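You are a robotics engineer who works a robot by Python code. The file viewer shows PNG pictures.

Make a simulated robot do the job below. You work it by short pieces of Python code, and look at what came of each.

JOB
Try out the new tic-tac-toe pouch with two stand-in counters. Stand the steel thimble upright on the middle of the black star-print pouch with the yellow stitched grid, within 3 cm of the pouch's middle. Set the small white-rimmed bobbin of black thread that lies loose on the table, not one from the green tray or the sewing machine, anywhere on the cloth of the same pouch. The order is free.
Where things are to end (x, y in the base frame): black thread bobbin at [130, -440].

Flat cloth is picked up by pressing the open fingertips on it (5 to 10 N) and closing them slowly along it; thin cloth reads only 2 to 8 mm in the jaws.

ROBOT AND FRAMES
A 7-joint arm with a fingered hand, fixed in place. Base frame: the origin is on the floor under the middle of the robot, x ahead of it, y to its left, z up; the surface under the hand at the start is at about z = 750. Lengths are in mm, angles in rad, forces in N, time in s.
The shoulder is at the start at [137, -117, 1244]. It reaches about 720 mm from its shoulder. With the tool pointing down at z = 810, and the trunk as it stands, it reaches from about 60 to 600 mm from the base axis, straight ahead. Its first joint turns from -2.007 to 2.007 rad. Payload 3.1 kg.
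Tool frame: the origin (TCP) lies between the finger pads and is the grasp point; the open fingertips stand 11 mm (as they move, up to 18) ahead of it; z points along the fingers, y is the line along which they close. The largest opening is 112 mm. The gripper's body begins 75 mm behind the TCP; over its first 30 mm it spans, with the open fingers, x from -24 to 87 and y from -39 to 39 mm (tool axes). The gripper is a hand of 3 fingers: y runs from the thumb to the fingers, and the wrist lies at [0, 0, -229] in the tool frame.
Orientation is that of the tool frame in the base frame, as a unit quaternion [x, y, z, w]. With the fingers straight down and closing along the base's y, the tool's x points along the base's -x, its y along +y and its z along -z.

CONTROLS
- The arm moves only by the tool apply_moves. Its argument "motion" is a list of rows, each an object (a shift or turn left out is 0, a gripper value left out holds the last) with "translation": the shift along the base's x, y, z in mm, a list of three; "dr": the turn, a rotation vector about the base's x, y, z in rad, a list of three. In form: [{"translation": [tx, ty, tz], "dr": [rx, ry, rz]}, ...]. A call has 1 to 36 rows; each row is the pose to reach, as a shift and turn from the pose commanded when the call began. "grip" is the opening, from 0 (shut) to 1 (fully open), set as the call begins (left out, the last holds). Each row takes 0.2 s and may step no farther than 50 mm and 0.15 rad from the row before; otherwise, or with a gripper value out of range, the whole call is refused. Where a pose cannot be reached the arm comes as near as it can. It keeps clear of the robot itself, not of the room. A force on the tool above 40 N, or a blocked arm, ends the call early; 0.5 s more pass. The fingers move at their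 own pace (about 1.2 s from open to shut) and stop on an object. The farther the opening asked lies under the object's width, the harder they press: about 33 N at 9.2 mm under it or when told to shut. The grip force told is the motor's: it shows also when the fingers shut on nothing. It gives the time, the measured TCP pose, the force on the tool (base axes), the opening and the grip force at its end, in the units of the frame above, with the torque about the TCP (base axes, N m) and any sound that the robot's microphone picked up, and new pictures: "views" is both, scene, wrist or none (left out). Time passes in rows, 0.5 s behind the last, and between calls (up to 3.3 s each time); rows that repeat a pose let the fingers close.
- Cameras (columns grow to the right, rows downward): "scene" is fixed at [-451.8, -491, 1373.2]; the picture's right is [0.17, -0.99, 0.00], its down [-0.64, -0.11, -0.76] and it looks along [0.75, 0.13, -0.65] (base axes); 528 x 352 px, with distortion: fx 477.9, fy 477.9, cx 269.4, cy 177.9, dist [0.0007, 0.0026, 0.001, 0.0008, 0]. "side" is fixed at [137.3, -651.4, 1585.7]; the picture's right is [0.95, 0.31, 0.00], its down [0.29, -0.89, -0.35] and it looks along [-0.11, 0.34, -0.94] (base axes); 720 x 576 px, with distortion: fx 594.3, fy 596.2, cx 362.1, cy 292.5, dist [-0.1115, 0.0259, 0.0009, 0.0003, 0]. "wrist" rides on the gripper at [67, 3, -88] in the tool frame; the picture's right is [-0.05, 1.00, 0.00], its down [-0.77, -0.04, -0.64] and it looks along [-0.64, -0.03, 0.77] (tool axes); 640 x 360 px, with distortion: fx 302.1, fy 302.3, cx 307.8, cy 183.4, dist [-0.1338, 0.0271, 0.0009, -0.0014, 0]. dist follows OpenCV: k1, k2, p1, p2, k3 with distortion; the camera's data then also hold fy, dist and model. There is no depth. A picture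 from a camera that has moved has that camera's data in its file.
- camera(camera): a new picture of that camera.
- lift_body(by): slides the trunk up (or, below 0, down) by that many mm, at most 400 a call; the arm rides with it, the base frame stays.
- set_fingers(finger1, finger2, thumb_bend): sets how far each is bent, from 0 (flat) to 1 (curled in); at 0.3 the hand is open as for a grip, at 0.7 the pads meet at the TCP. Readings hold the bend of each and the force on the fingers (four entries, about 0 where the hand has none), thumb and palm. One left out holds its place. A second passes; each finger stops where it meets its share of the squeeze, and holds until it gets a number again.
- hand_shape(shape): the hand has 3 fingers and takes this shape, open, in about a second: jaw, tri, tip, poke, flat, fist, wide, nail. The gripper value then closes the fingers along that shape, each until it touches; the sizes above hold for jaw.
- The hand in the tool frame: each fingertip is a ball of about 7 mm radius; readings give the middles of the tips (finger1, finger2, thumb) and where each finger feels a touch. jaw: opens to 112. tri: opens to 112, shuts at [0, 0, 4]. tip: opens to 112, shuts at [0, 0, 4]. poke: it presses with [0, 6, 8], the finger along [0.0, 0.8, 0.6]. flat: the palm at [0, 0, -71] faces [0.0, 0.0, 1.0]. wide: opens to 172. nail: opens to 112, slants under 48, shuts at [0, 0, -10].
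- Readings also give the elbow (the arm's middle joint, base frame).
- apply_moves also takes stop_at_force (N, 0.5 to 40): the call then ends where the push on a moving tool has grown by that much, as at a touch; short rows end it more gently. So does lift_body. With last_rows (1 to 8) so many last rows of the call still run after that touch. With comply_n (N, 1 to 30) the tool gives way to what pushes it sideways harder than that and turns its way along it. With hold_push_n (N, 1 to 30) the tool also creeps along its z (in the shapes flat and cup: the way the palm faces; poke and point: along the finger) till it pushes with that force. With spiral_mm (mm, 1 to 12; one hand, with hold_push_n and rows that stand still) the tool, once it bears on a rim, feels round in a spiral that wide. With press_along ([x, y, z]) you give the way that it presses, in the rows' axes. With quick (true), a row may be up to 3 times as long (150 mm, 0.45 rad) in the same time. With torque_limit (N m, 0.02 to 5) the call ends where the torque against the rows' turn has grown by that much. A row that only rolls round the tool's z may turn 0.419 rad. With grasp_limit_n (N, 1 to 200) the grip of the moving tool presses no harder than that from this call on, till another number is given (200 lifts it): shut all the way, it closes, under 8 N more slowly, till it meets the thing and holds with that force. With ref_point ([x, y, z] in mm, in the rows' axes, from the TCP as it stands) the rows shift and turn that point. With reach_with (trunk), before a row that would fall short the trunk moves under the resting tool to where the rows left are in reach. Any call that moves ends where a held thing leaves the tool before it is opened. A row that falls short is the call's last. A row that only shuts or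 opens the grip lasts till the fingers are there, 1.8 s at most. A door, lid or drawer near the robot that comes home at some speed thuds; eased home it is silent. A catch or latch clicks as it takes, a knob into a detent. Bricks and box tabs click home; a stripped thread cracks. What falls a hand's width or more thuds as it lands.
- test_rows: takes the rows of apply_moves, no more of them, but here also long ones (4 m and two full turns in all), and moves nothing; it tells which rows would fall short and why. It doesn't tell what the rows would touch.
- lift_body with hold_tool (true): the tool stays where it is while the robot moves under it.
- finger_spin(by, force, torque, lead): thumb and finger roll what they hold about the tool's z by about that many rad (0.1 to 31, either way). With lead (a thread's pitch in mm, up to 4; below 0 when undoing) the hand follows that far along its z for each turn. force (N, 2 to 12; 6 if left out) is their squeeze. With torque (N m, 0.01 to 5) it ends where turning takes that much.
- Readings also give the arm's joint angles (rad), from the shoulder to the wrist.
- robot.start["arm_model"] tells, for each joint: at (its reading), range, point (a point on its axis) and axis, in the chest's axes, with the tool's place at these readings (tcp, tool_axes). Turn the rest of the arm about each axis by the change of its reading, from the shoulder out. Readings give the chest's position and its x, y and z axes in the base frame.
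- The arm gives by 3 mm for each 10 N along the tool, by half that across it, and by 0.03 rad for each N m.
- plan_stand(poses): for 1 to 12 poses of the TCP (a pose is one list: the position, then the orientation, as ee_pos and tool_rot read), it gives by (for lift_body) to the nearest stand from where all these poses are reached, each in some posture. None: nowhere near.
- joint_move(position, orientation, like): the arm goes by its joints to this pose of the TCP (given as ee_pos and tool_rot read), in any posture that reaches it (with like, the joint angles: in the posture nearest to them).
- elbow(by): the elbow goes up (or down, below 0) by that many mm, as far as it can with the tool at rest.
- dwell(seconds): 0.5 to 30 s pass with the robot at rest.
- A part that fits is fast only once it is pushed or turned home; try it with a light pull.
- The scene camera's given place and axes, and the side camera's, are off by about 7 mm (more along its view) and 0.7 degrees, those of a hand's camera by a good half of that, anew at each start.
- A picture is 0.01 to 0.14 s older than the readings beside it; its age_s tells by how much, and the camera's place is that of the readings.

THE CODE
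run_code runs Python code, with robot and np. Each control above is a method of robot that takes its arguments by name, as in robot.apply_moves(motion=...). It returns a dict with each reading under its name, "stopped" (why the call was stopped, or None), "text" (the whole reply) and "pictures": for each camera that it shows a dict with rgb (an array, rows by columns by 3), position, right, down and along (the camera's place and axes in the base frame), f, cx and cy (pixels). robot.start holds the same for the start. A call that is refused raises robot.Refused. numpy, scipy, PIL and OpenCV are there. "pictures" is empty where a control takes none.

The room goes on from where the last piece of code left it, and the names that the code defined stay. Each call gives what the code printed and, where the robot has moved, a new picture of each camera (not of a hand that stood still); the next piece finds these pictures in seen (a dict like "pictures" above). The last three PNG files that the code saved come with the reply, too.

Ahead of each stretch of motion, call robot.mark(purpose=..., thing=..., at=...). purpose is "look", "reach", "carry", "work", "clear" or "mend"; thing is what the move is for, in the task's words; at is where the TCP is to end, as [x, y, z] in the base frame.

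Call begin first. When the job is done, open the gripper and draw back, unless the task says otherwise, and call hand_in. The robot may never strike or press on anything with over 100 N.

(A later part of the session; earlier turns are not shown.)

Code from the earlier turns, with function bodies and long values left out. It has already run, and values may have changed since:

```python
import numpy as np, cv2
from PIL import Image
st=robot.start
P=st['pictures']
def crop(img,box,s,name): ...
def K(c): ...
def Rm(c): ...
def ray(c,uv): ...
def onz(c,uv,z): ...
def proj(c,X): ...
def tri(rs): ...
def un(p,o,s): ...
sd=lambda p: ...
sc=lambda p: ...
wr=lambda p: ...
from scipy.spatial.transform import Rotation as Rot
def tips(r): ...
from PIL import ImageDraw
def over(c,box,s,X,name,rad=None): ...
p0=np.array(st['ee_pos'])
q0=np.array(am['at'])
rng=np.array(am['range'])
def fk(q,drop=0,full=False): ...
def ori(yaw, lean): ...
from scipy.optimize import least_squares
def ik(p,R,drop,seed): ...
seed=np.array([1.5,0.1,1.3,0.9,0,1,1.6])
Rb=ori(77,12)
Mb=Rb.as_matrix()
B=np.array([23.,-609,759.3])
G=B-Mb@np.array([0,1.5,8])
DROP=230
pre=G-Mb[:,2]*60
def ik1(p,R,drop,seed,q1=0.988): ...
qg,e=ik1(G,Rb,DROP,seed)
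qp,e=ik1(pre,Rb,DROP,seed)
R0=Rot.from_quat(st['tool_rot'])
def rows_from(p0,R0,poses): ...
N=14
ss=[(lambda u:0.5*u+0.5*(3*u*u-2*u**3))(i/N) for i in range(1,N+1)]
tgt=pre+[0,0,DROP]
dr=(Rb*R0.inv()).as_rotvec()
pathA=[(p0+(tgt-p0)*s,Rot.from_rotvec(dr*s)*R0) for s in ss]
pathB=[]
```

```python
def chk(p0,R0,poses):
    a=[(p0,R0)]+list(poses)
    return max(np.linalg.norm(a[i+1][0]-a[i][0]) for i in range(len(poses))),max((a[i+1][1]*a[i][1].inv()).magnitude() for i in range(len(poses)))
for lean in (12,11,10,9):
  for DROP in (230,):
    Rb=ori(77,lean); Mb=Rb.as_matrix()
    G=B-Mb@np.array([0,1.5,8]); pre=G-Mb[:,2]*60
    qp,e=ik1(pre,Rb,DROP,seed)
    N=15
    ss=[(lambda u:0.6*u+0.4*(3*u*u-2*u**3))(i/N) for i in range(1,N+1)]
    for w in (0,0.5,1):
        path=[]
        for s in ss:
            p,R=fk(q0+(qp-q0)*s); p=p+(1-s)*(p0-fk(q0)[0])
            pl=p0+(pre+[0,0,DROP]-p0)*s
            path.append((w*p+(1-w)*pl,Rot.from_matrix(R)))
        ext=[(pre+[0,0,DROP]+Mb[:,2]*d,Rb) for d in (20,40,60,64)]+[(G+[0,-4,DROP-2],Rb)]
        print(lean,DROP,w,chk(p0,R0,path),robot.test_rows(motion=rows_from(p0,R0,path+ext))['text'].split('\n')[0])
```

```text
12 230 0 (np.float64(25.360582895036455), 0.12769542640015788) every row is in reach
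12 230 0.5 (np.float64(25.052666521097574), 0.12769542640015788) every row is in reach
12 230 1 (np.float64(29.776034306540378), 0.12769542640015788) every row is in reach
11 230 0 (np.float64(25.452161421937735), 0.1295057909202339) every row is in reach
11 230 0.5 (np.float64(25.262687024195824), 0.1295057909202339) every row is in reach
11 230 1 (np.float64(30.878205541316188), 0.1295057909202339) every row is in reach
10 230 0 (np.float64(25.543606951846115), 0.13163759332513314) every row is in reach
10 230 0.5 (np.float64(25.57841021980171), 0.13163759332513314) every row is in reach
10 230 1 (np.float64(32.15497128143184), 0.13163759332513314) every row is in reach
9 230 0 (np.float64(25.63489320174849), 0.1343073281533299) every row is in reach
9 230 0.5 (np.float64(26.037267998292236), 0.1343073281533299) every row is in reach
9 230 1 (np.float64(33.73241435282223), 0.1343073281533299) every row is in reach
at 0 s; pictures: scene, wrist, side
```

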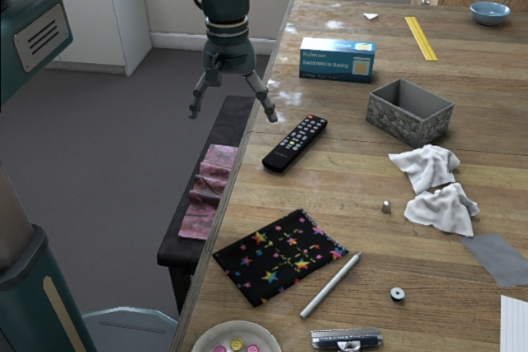

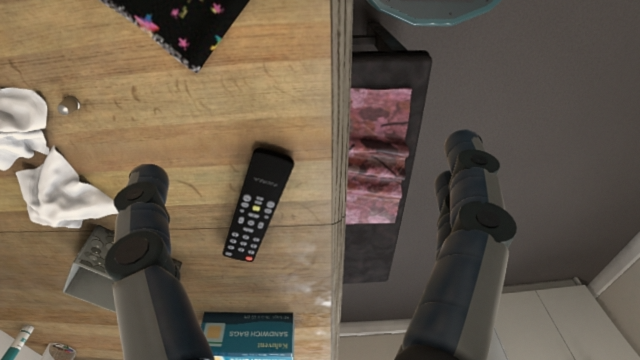

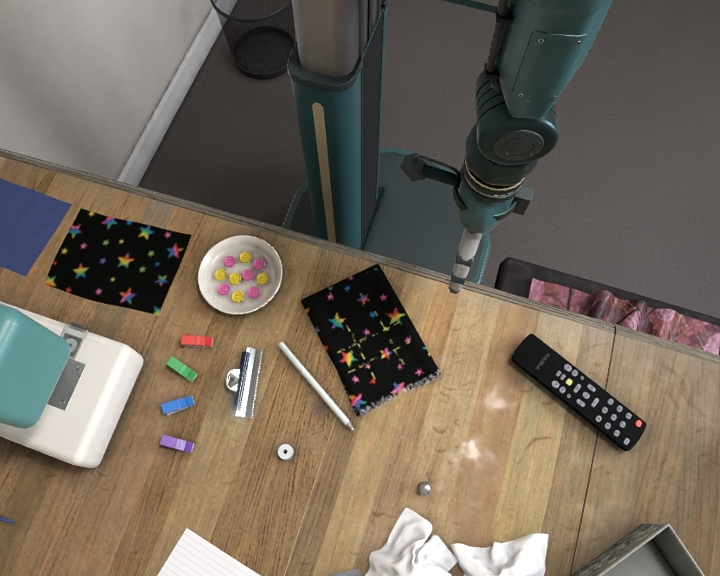

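```python
def mkpath(lean,yaw,DROP,q1,N=14):
    Rb=ori(yaw,lean); Mb=Rb.as_matrix()
    G=B-Mb@np.array([0,1.5,8]); pre=G-Mb[:,2]*60
    qp,e=ik1(pre,Rb,DROP,seed,q1)
    ss=[(lambda u:0.6*u+0.4*(3*u*u-2*u**3))(i/N) for i in range(1,N+1)]
    path=[]
    for s in ss:
        p,R=fk(q0+(qp-q0)*s)
        path.append((p0+(pre+[0,0,DROP]-p0)*s,Rot.from_matrix(R)))
    path[-1]=(pre+[0,0,DROP],Rb)
    ext=[(pre+[0,0,DROP]+Mb[:,2]*d,Rb) for d in (20,40,60,64)]+[(G+[0,-4,DROP-2],Rb)]
    return path,ext,Rb,G,pre
for lean in (9,8,7,6,4):
    path,ext,Rb,G,pre=mkpath(lean,80,230,1.25)
    print(lean,chk(p0,R0,path),robot.test_rows(motion=rows_from(p0,R0,path+ext))['text'].split('\n')[0])
```

```text
9 (np.float64(27.399449345923987), 0.13980827606406432) every row is in reach
8 (np.float64(27.495341318691693), 0.14140108152076547) every row is in reach
7 (np.float64(27.591014667122806), 0.1432029433594746) every row is in reach
6 (np.float64(27.6864426654399), 0.14529675330538358) every row is in reach
4 (np.float64(27.876457385566273), 0.15225488554345415) every row is in reach
at 0 s; pictures: scene, wrist, side
```

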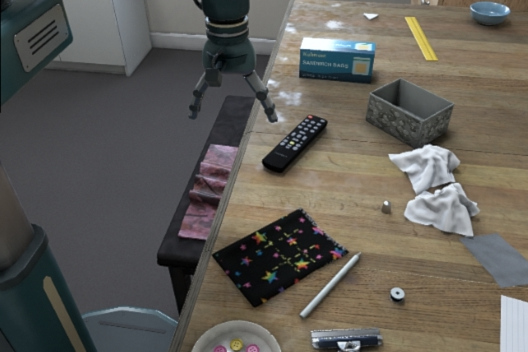

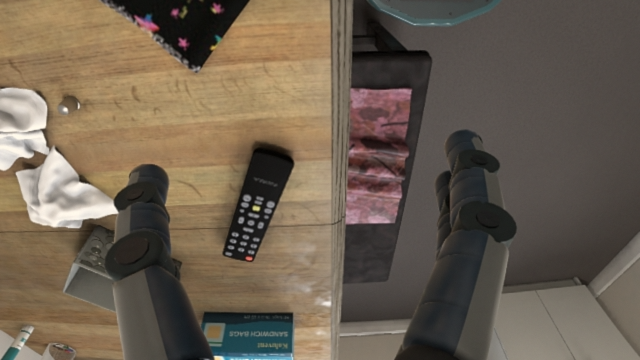

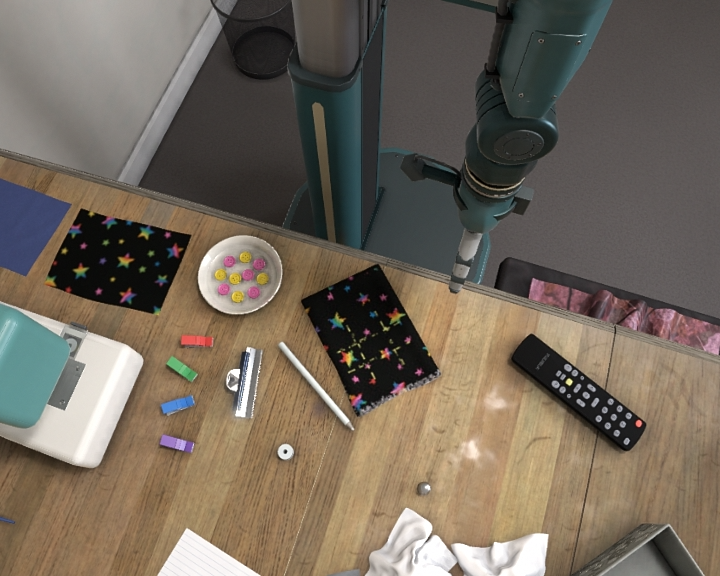

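```python
for lean in (6,7,8,10):
  R=ori(82,lean)
  print(lean,[(dz,robot.plan_stand(poses=[[23,-609,768+dz]+list(R.as_quat())])['text']) for dz in (0,30,60,100,150,230,300)])
```

```text
6 [(0, 'by: None'), (30, 'by: None'), (60, 'by: None'), (100, 'by: None'), (150, 'by: None'), (230, 'by: None'), (300, 'by: None')]
7 [(0, 'by: None'), (30, 'by: None'), (60, 'by: None'), (100, 'by: None'), (150, 'by: None'), (230, 'by: None'), (300, 'by: None')]
8 [(0, 'by: None'), (30, 'by: None'), (60, 'by: None'), (100, 'by: None'), (150, 'by: None'), (230, 'by: None'), (300, 'by: None')]
10 [(0, 'by: None'), (30, 'by: None'), (60, 'by: None'), (100, 'by: None'), (150, 'by: None'), (230, 'by: None'), (300, 'by: None')]
at 0 s; pictures: scene, wrist, side
```

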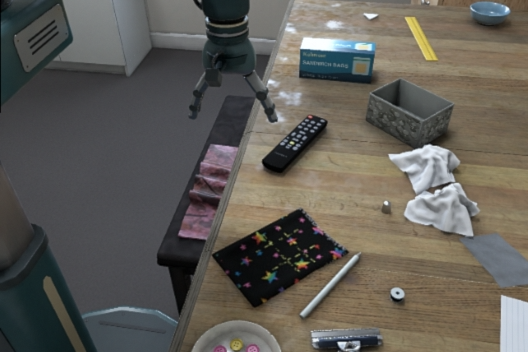

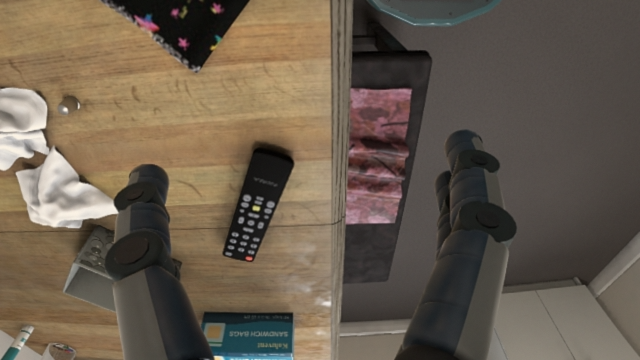

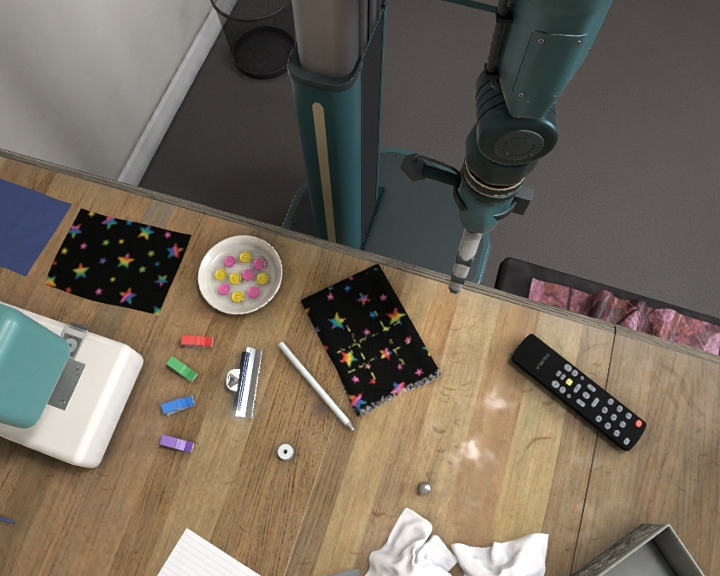

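```python
DROP=230
path,ext,Rb,G,pre=mkpath(7,82,DROP,1.3,N=15)
print(chk(p0,R0,path),G,pre)
t=robot.test_rows(motion=rows_from(p0,R0,path+ext))['text'];print(t)
assert t.startswith('every')
robot.mark(purpose='reach',thing='black thread bobbin',at=[float(x) for x in G])
r1=robot.apply_moves(motion=rows_from(p0,R0,path),grip=36/112,views='both')
print(r1['text'])
assert r1['stopped'] is None and np.linalg.norm(np.array(r1['ee_pos'])-path[-1][0])<8
r2=robot.lift_body(by=-DROP)
print(r2['text'])
Image.fromarray(r1['pictures']['wrist']['rgb']).save('a.png')
```

```text
(np.float64(25.823686025425157), 0.1354293575800086) [  24.621 -608.243  767.24 ] [  25.639 -601.002  826.793]
every row is in reach
fingertips at the last pose, as now bent (base frame): [[-39.0, -612.0, 991.0], [-36.0, -593.0, 989.0], [86.0, -620.0, 991.0]]
time_s: 3.5
ee_pos: [24.8, -600.5, 1056.4]
tool_rot: [-0.655, 0.753, -0.038, -0.044]
contact_force: [-0.2, -0.5, -0.4]
wrist_torque: [-0.01, 0.01, -0.01]
grip_width: 36.2
gripper_force: 0.1
shape: jaw
bend: [0.57, 0.57, 0.57]
finger forces: [0.0, 0.0, 0.0, 0.0, 0.0, 0.0]
fingertips: [[9.6, 24.9, 3.8], [-9.2, 24.8, 3.7], [-0.5, -25.2, 2.6]]
joint angles: [1.398, 0.298, 1.028, 1.011, -0.003, 0.984, 1.587]
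elbow: [57.2, -353.5, 1357.1]
joints allow a turn about the tool's z of: [1.396, -4.712]
trunk travel left (down, up): [-841.0, 149.0]
chest position: [-0.9, -2.5, 1264.2]
chest axes: [[1.0, 0.0, 0.0008], [0.0, 1.0, 0.0022], [-0.0008, -0.0022, 1.0]]
time_s: 7.3
ee_pos: [23.9, -599.8, 826.9]
tool_rot: [-0.655, 0.753, -0.039, -0.044]
contact_force: [0.3, -0.1, 0.2]
wrist_torque: [-0.02, -0.01, 0.03]
grip_width: 36.2
gripper_force: 0.0
shape: jaw
bend: [0.57, 0.57, 0.57]
finger forces: [0.1, 0.0, 0.0, 0.0, 0.0, 0.0]
fingertips: [[9.6, 24.9, 3.8], [-9.2, 24.8, 3.7], [-0.5, -25.2, 2.6]]
joint angles: [1.396, 0.3, 1.033, 1.004, -0.003, 0.986, 1.587]
elbow: [57.8, -355.2, 1125.5]
trunk travel left (down, up): [-611.0, 379.0]
chest position: [0.9, -2.7, 1035.8]
chest axes: [[1.0, 0.0, 0.0008], [0.0, 1.0, 0.0021], [-0.0008, -0.0021, 1.0]]
at 7 s; pictures: scene, wrist, side, a.png
```

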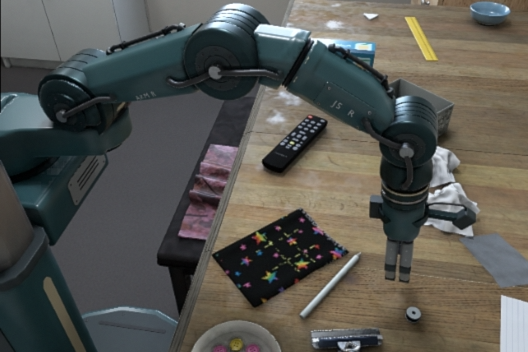

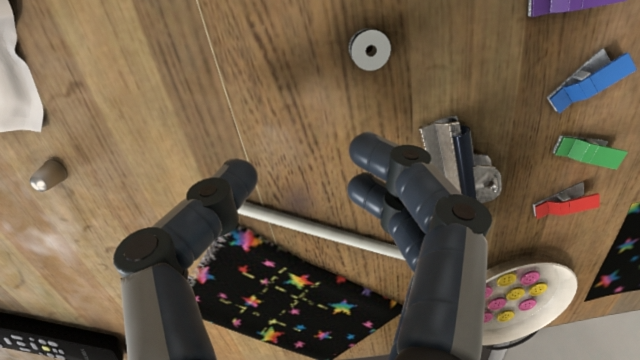

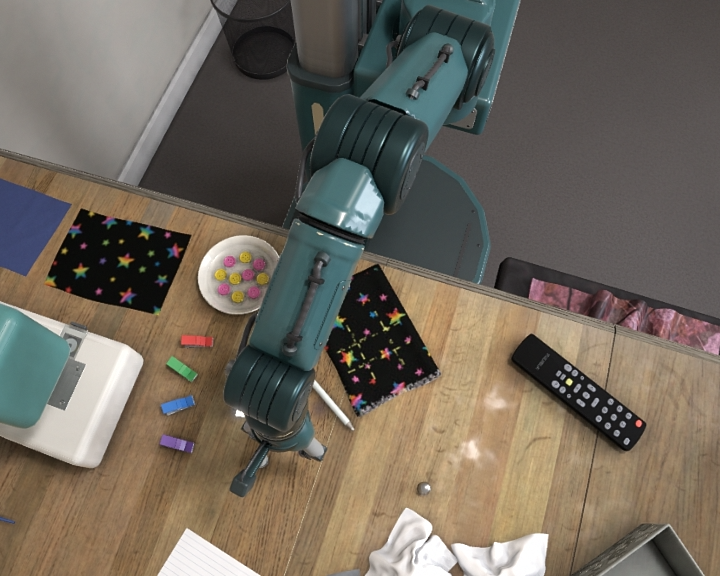

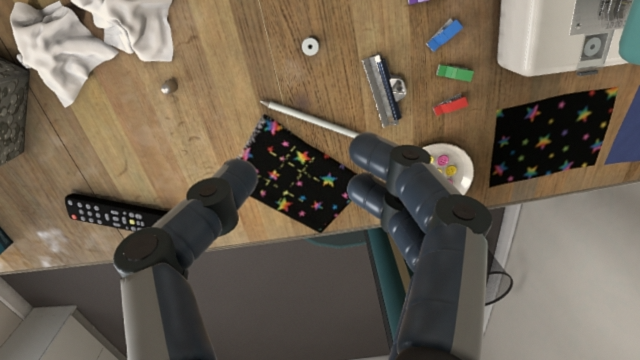

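```python
S1=dict(seen)
w=robot.camera(camera='wrist'); s=robot.camera(camera='scene')
print(w['text'])
W=w['pictures']['wrist']; SC=s['pictures']['scene']
print({a:b for a,b in W.items() if a!='rgb'})
crop(W['rgb'],(330,10,410,90),10,'a.png')
crop(SC['rgb'],(374,235,444,335),10,'b.png')
crop(r1['pictures']['wrist']['rgb'],(290,26,330,66),16,'c.png')
print(onz(W,(370.5,50),761),onz(SC,(414,313),761),onz(r1['pictures']['wrist'],(310.5,46),761))
print(tri([ray(W,(370.5,50)),ray(SC,(414,313))]))
```

```text
taken
{'position': array([  12.4, -657.1,  922.4]), 'right': array([-0.983,  0.185, -0.005]), 'down': array([0.153, 0.827, 0.541]), 'along': array([ 0.104,  0.531, -0.841]), 'f': 302.1, 'cx': 307.8, 'cy': 183.4, 'fy': 302.3, 'dist': array([-0.134,  0.027,  0.001, -0.001,  0.   ]), 'model': 'radial', 'age_s': 0.027}
[ -13.845 -628.469  761.   ] [  -9.282 -632.632  761.   ] [  20.81  -604.684  761.   ]
(array([ -13.23 , -630.404,  767.085]), [np.float64(0.9297870893966528), np.float64(0.9297870893966848)])
at 8 s; pictures: a.png, b.png, c.png
```

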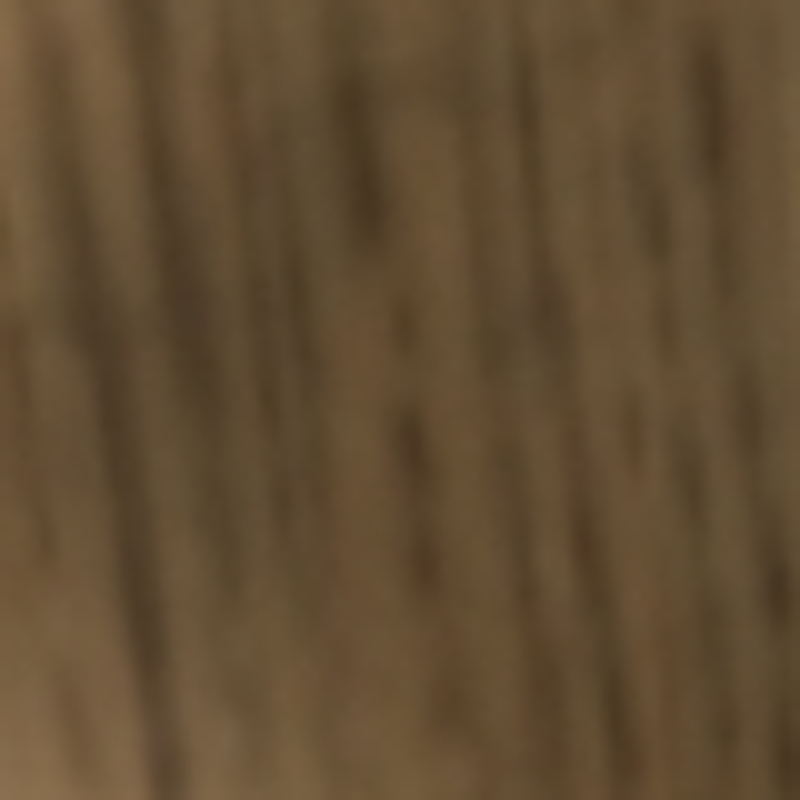

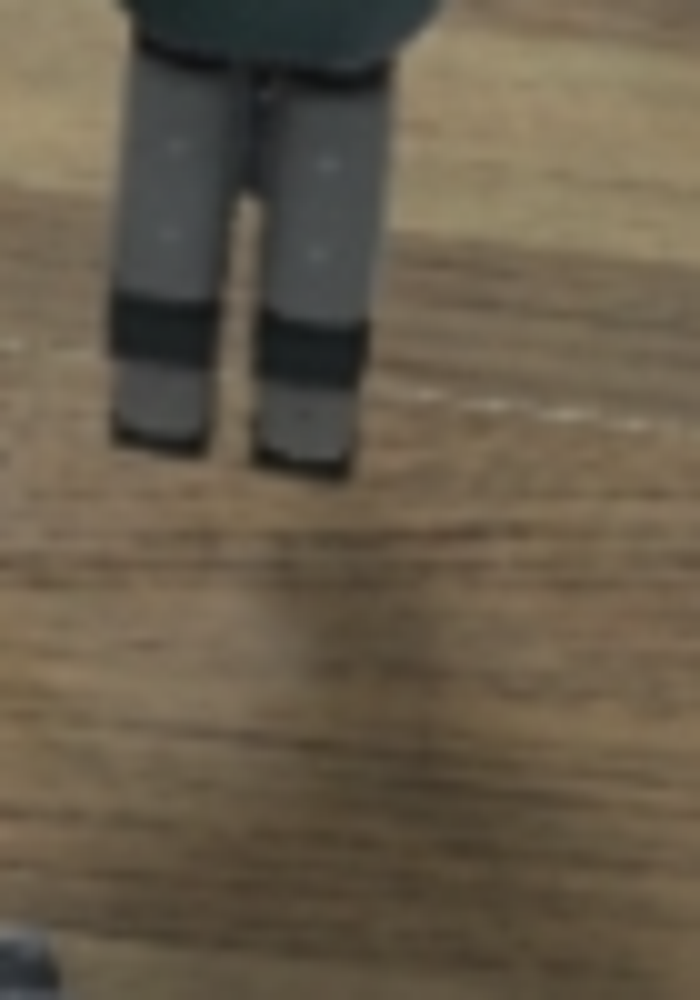

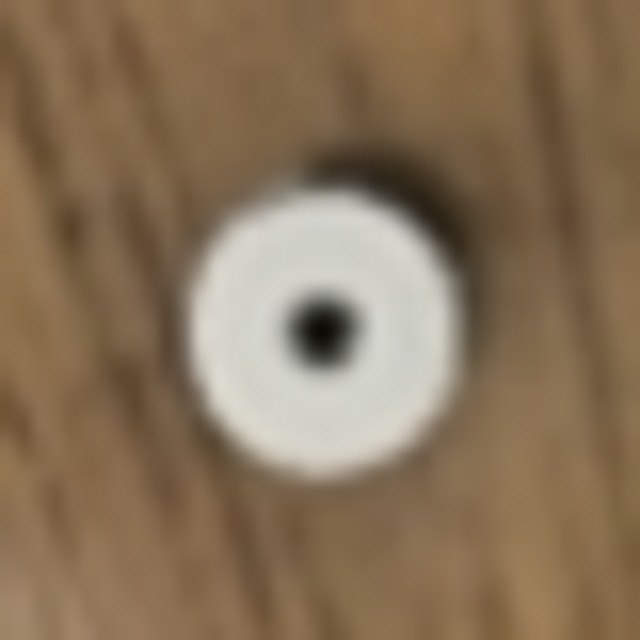

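```python
def grab():
    out={}
    for k in ('wrist','scene','side'):
        out[k]=robot.camera(camera=k)['pictures'][k]
    return out
Image.fromarray(W['rgb']).save('w_prev.png')
S2=grab()
for k,n in zip(('wrist','scene','side'),'abc'):
    im=Image.fromarray(S2[k]['rgb']); im.resize((im.width*2,im.height*2),Image.BICUBIC).save(n+'.png')
```

```text
at 8 s; pictures: a.png, b.png, c.png
```

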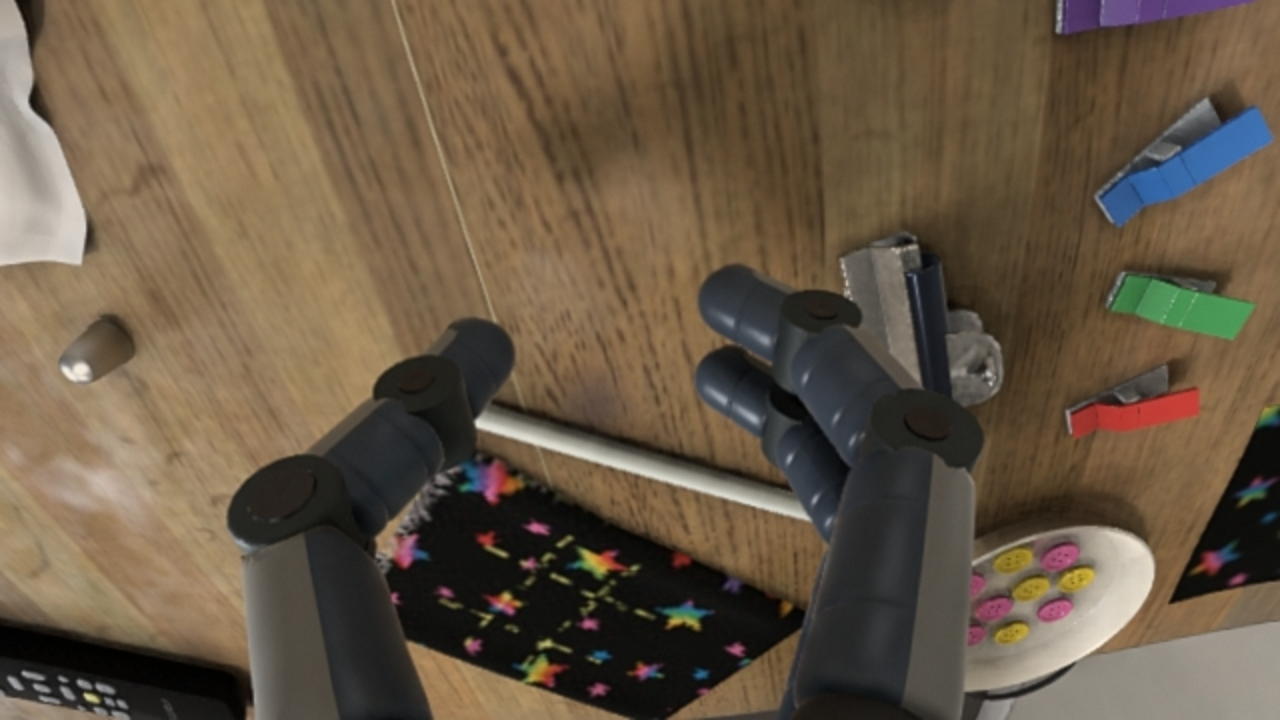

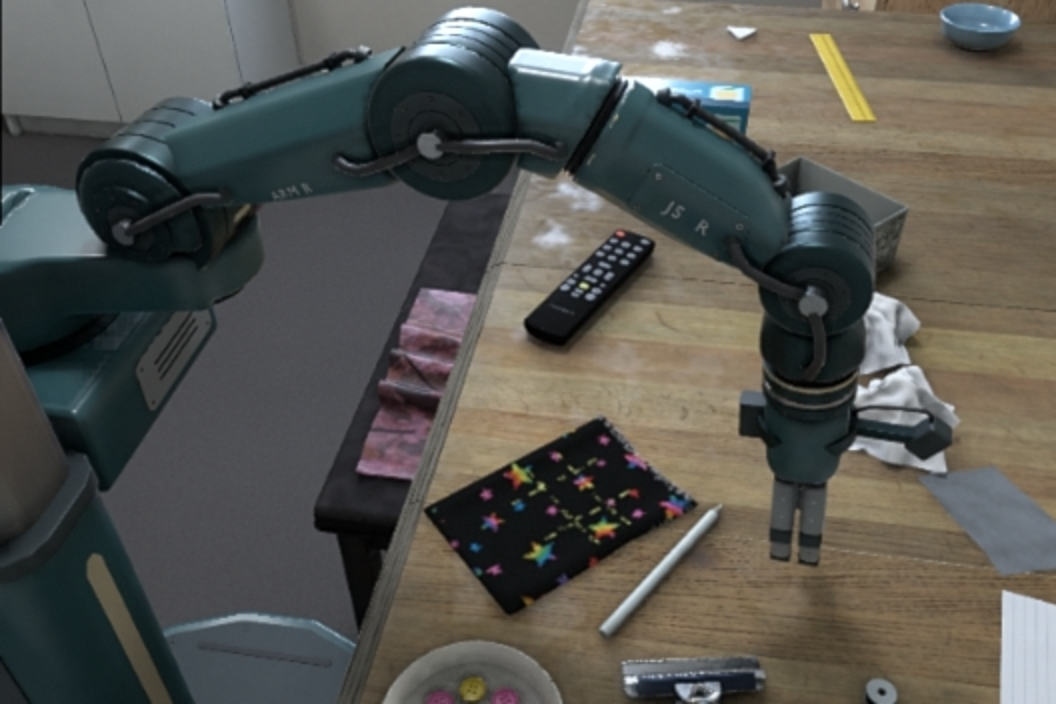

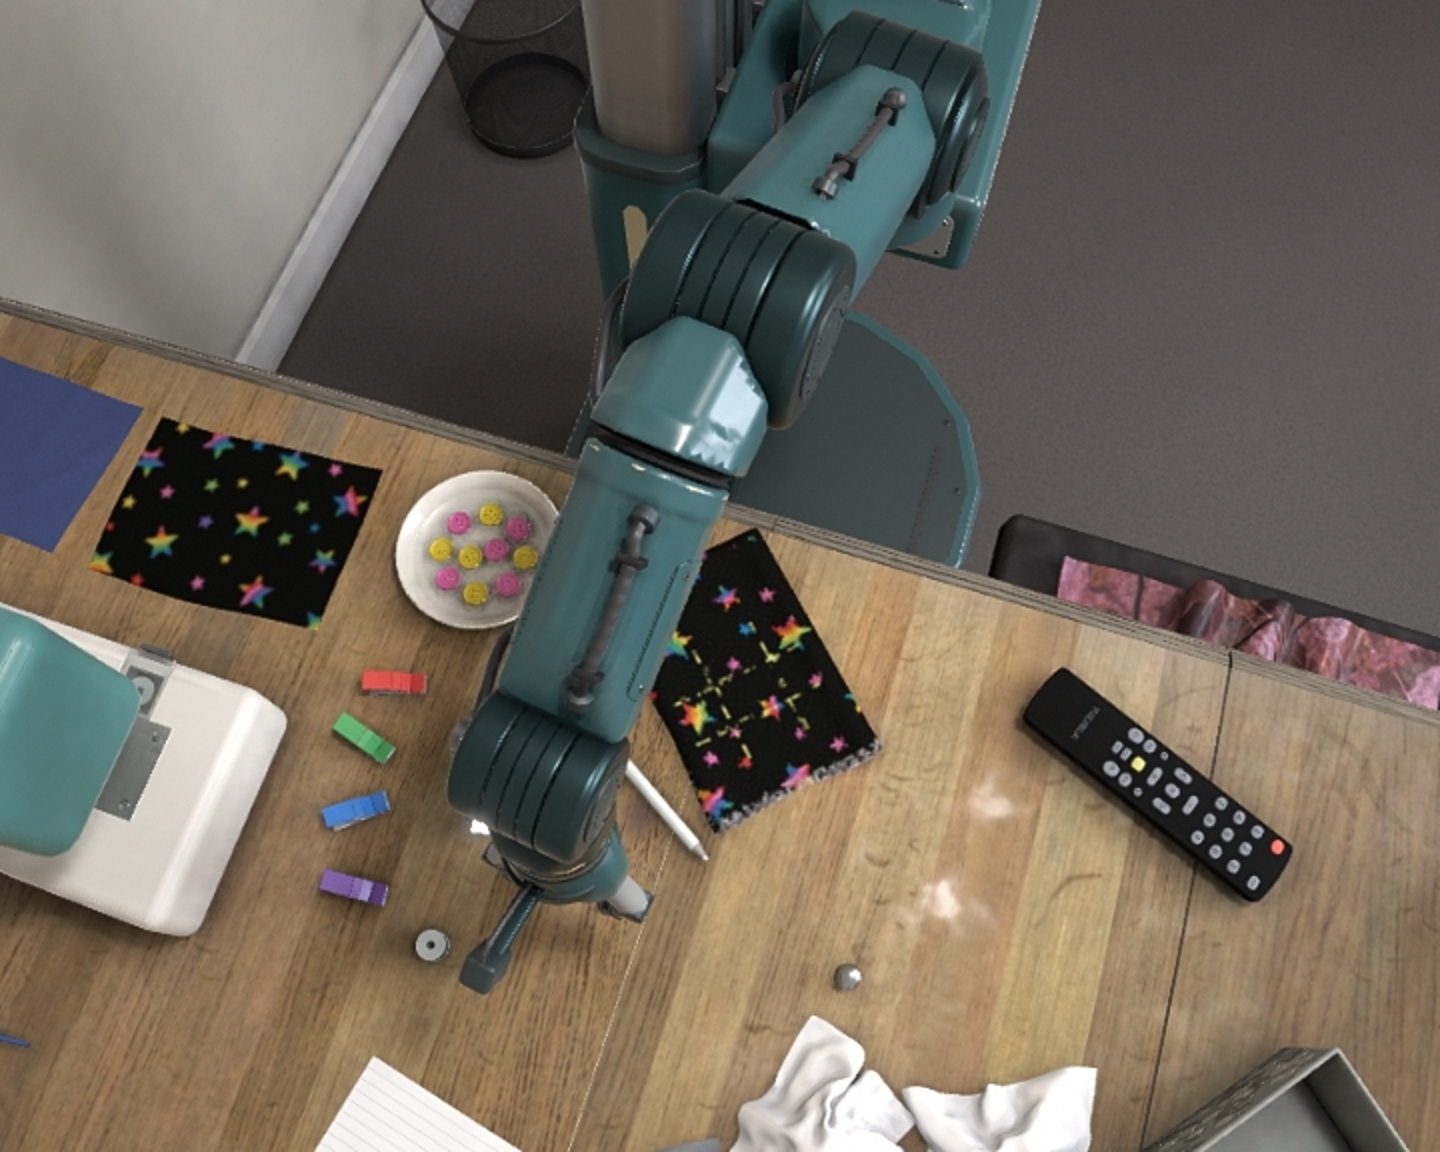

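```python
S3=grab()
def blob(c,uv,rad=6,dark=True):
    g=cv2.cvtColor(c['rgb'],cv2.COLOR_RGB2GRAY).astype(float)
    u,v=int(round(uv[0])),int(round(uv[1]))
    p=g[v-rad:v+rad+1,u-rad:u+rad+1]
    yy,xx=np.mgrid[-rad:rad+1,-rad:rad+1]
    m=(xx**2+yy**2<=rad**2)
    top=np.percentile(p[m],75)
    wgt=np.clip(top-p-0.25*(top-p[m].min()),0,None)*m
    return (u+(wgt*xx).sum()/wgt.sum(),v+(wgt*yy).sum()/wgt.sum())
for S in (S2,S3):
    a=blob(S['scene'],(440,345),4); b=blob(S['side'],(215,472),4)
    print(a,b,onz(S['scene'],a,761),onz(S['side'],b,761))
a=blob(P['scene'],(397,293),4); b=blob(P['side'],(285,451),4); c=blob(r1['pictures']['wrist'],(310,46),4)
print('start',onz(P['scene'],a,761),onz(P['side'],b,761),onz(r1['pictures']['wrist'],c,761))
for n,uv in dict(purpleA=(194,443),purpleB=(192,453),paper=(187,529),sew=(143,360),sew2=(97,467),clip=(243,417)).items(): print(n,onz(S3['side'],uv,758))
crop(S3['side']['rgb'],(150,400,290,540),7,'a.png')
crop(S3['scene']['rgb'],(410,312,470,352),14,'b.png')
```

```text
(np.float64(440.41679389312975), np.float64(345.52519083969463)) (np.float64(214.9963054187192), np.float64(472.0073891625616)) [ -57.013 -665.924  761.   ] [ -68.544 -661.343  761.   ]
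(np.float64(440.41588050314465), np.float64(345.5385220125786)) (np.float64(214.99814814814815), np.float64(472.0135802469136)) [ -57.035 -665.921  761.   ] [ -68.538 -661.349  761.   ]
start [  23.607 -609.229  761.   ] [  12.139 -605.152  761.   ] [  21.858 -604.535  761.   ]
purpleA [-111.774 -634.779  758.   ]
purpleB [-109.151 -648.184  758.   ]
paper [ -77.253 -742.15   758.   ]
sew [-229.726 -550.161  758.   ]
sew2 [-228.3   -709.561  758.   ]
clip [ -60.164 -579.707  758.   ]
at 8 s; pictures: a.png, b.png
```

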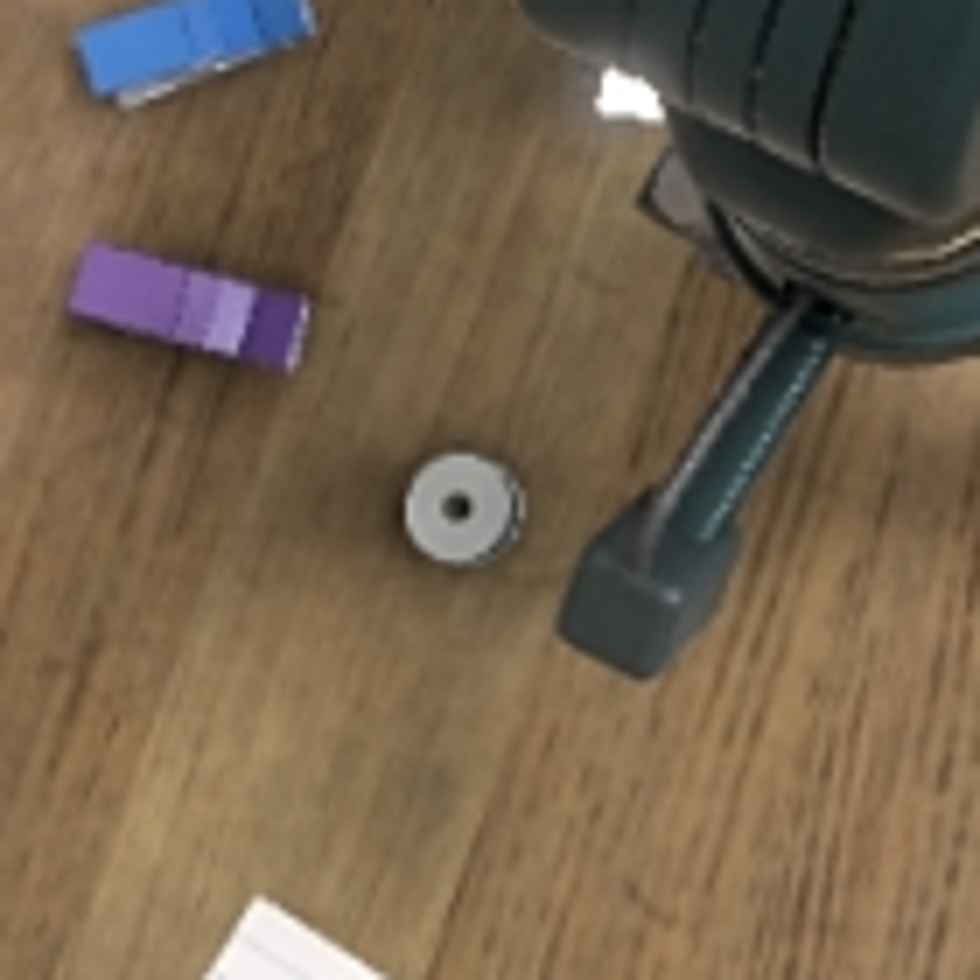

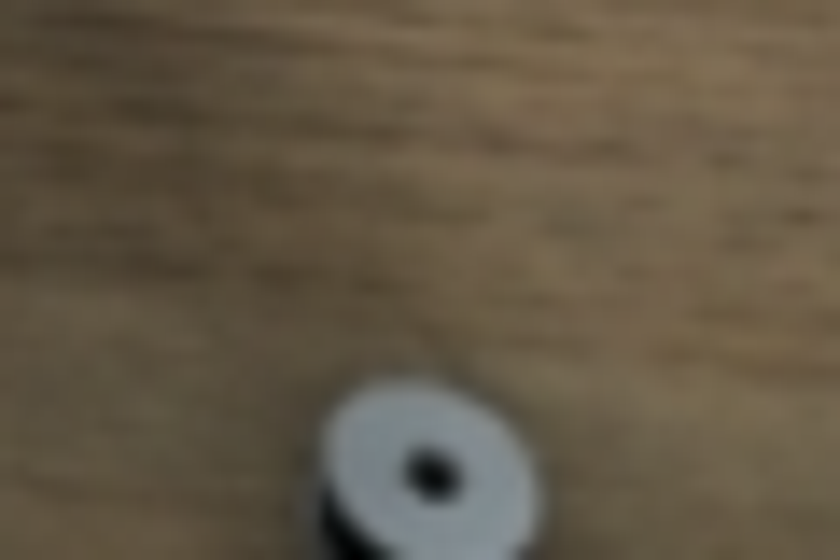

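```python
views={'scene':P['scene'],'side':P['side'],'w0':P['wrist'],'w1':r1['pictures']['wrist'],'w2':S3['wrist']}
X0,X1,Y0,Y1=-350,420,-760,-270
def ortho(c,z=751,res=1.0):
    xs=np.arange(X0,X1,res); ys=np.arange(Y1,Y0,-res)
    xx,yy=np.meshgrid(xs,ys); Pn=np.c_[xx.ravel(),yy.ravel(),np.full(xx.size,z)]
    Xc=(Pn-c['position'])@Rm(c).T
    x=Xc[:,0]/Xc[:,2];y=Xc[:,1]/Xc[:,2];rr=x*x+y*y;k1,k2,p1,p2,_=c['dist']
    f=1+k1*rr+k2*rr*rr
    u=c['f']*(x*f+2*p1*x*y+p2*(rr+2*x*x))+c['cx'];v=c['fy']*(y*f+p1*(rr+2*y*y)+2*p2*x*y)+c['cy']
    bad=(Xc[:,2]<=0)|(rr>2.5);u[bad]=-10
    return cv2.remap(c['rgb'],u.reshape(xx.shape).astype(np.float32),v.reshape(xx.shape).astype(np.float32),cv2.INTER_CUBIC)
O={k:ortho(v) for k,v in views.items()}
Image.fromarray(np.vstack([np.hstack([O['side'],O['scene']]),np.hstack([O['w1'],O['w2']])])).save('a.png')
Tn=np.array([[10,25,4],[-10,25,4],[0,-25.3,3]])
def toolR(r): return Rot.from_quat(r['tool_rot']).as_matrix()
over(S3['wrist'],(200,110,420,230),6,np.array(r2['ee_pos'])+Tn@toolR(r2).T,'b.png',7)
```

```text
at 8 s; pictures: a.png, b.png
```

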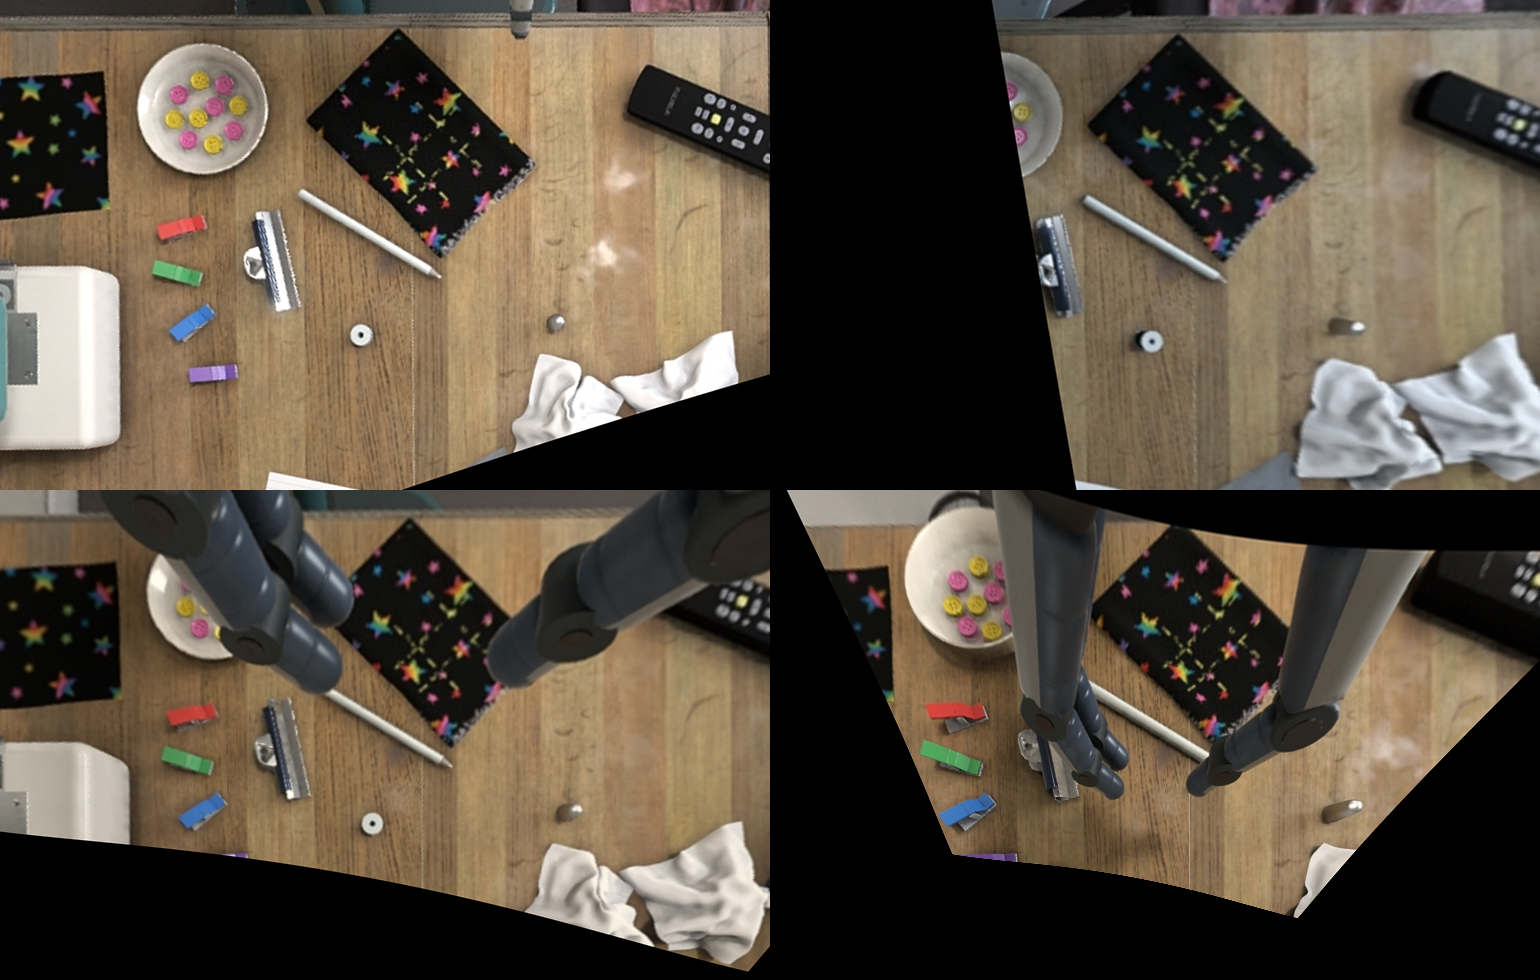

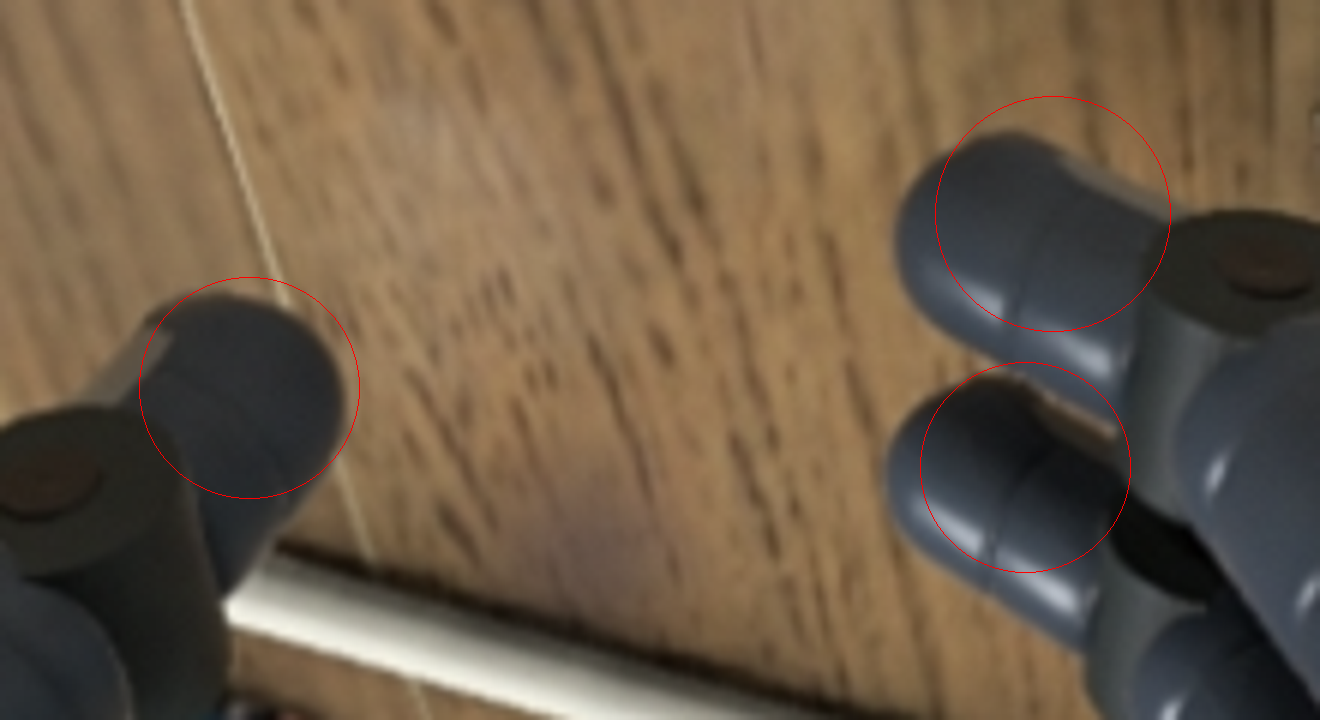

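```python
def ms(img,uv,kind,rad=7):
    I=img.astype(float);R_,G_,B_=I[...,0],I[...,1],I[...,2]
    Wt={'pink':np.clip(np.minimum(R_,B_+30)-G_-20,0,None),'yel':np.clip(np.minimum(R_,G_)-B_-55,0,None),'blue':np.clip(B_-R_-25,0,None),'red':np.clip(R_-np.maximum(G_,B_)-40,0,None)}[kind]
    yy,xx=np.mgrid[:I.shape[0],:I.shape[1]]
    u,v=uv
    for _ in range(8):
        w_=Wt*((xx-u)**2+(yy-v)**2<=rad**2)
        if w_.sum()<30: return None
        u,v=(w_*xx).sum()/w_.sum(),(w_*yy).sum()/w_.sum()
    return u,v
off={'side':(0,0),'scene':(12,5),'w0':(14,7),'w1':(10,-2),'w2':(8,2)}
F=[('pink',(422,78),'side scene w1 w2'),('pink',(346,101),'side scene w1 w2'),('pink',(414,136),'side scene w1 w2'),('pink',(421,208),'side scene w1 w2'),
('pink',(475,171),'side scene w0 w1 w2'),('pink',(475,129),'side scene w0 w1 w2'),('pink',(504,170),'side scene w0'),('blue',(367,89),'side scene w1 w2'),('red',(444,206),'side scene w1 w2')]
obs=[];pts0=[];vis={k:Image.fromarray(O[k]) for k in O}
for i,(kind,uv,vs) in enumerate(F):
    pts0.append([X0+uv[0]+10,Y1-uv[1],752])
    for k in vs.split():
        m=ms(O[k],(uv[0]+off[k][0],uv[1]+off[k][1]),kind,8)
        if m is None: print('miss',i,k);continue
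        ImageDraw.Draw(vis[k]).ellipse([m[0]-8,m[1]-8,m[0]+8,m[1]+8],outline=(0,255,0))
        obs.append((i,k,proj(views[k],np.array([X0+m[0],Y1-m[1],751.]))[0]))
def add(p,d):
    pts0.append(p)
    for k,uv in d.items(): obs.append((len(pts0)-1,k,np.array(uv,float)))
add([22,-607,761],{'scene':blob(P['scene'],(397,293),4),'side':blob(P['side'],(285,451),4),'w1':blob(views['w1'],(310,46),4)}); iB0=len(pts0)-1
add([-58,-664,761],{'scene':blob(S3['scene'],(440,345),4),'side':blob(S3['side'],(215,472),4)}); iB=len(pts0)-1
def ymk(k,uv,kind,rad): return ms(views[k]['rgb'],uv,kind,rad)
add([372,-392,770],{'side':ymk('side',(569,382),'yel',4),'scene':ymk('scene',(292,143),'yel',3),'w0':ymk('w0',(256,208),'yel',5),'w1':ymk('w1',(132,222),'yel',4),'w2':ymk('w2',(45,349),'yel',5)})
add([440,-430,770],{'side':ymk('side',(639,423),'red',5),'scene':ymk('scene',(310,117),'red',3),'w0':ymk('w0',(249,258),'red',5),'w1':ymk('w1',(74,216),'red',4)})
add([-105,-378,760],{'side':ymk('side',(263,278),'yel',7),'scene':ymk('scene',(236,344),'yel',7)})
add([-150,-412,760],{'side':ymk('side',(223,289),'pink',7),'w1':ymk('w1',(443,160),'pink',5),'w2':ymk('w2',(530,278),'pink',11)})
for o in obs[-14:]: print(o)
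Image.fromarray(np.vstack([np.hstack([np.array(vis[k])[:280,290:560] for k in ('side','scene','w0','w1','w2')])])).save('a.png')
crop(views['w1']['rgb'],(150,66,190,106),16,'b.png')
crop(views['w2']['rgb'],(18,145,78,205),12,'c.png')
```

```text
(11, 'side', array([568.77 , 381.476]))
(11, 'scene', array(nan))
(11, 'w0', array([255.6 , 207.88]))
(11, 'w1', array([131.619, 221.548]))
(11, 'w2', array(nan))
(12, 'side', array([638.2  , 423.028]))
(12, 'scene', array([309.764, 116.486]))
(12, 'w0', array([248.537, 258.021]))
(12, 'w1', array([ 73.752, 216.612]))
(13, 'side', array([261.673, 278.302]))
(13, 'scene', array([236.031, 344.124]))
(14, 'side', array([223.407, 288.861]))
(14, 'w1', array([442.566, 159.847]))
(14, 'w2', array([529.782, 277.942]))
at 8 s; pictures: a.png, b.png, c.png
```

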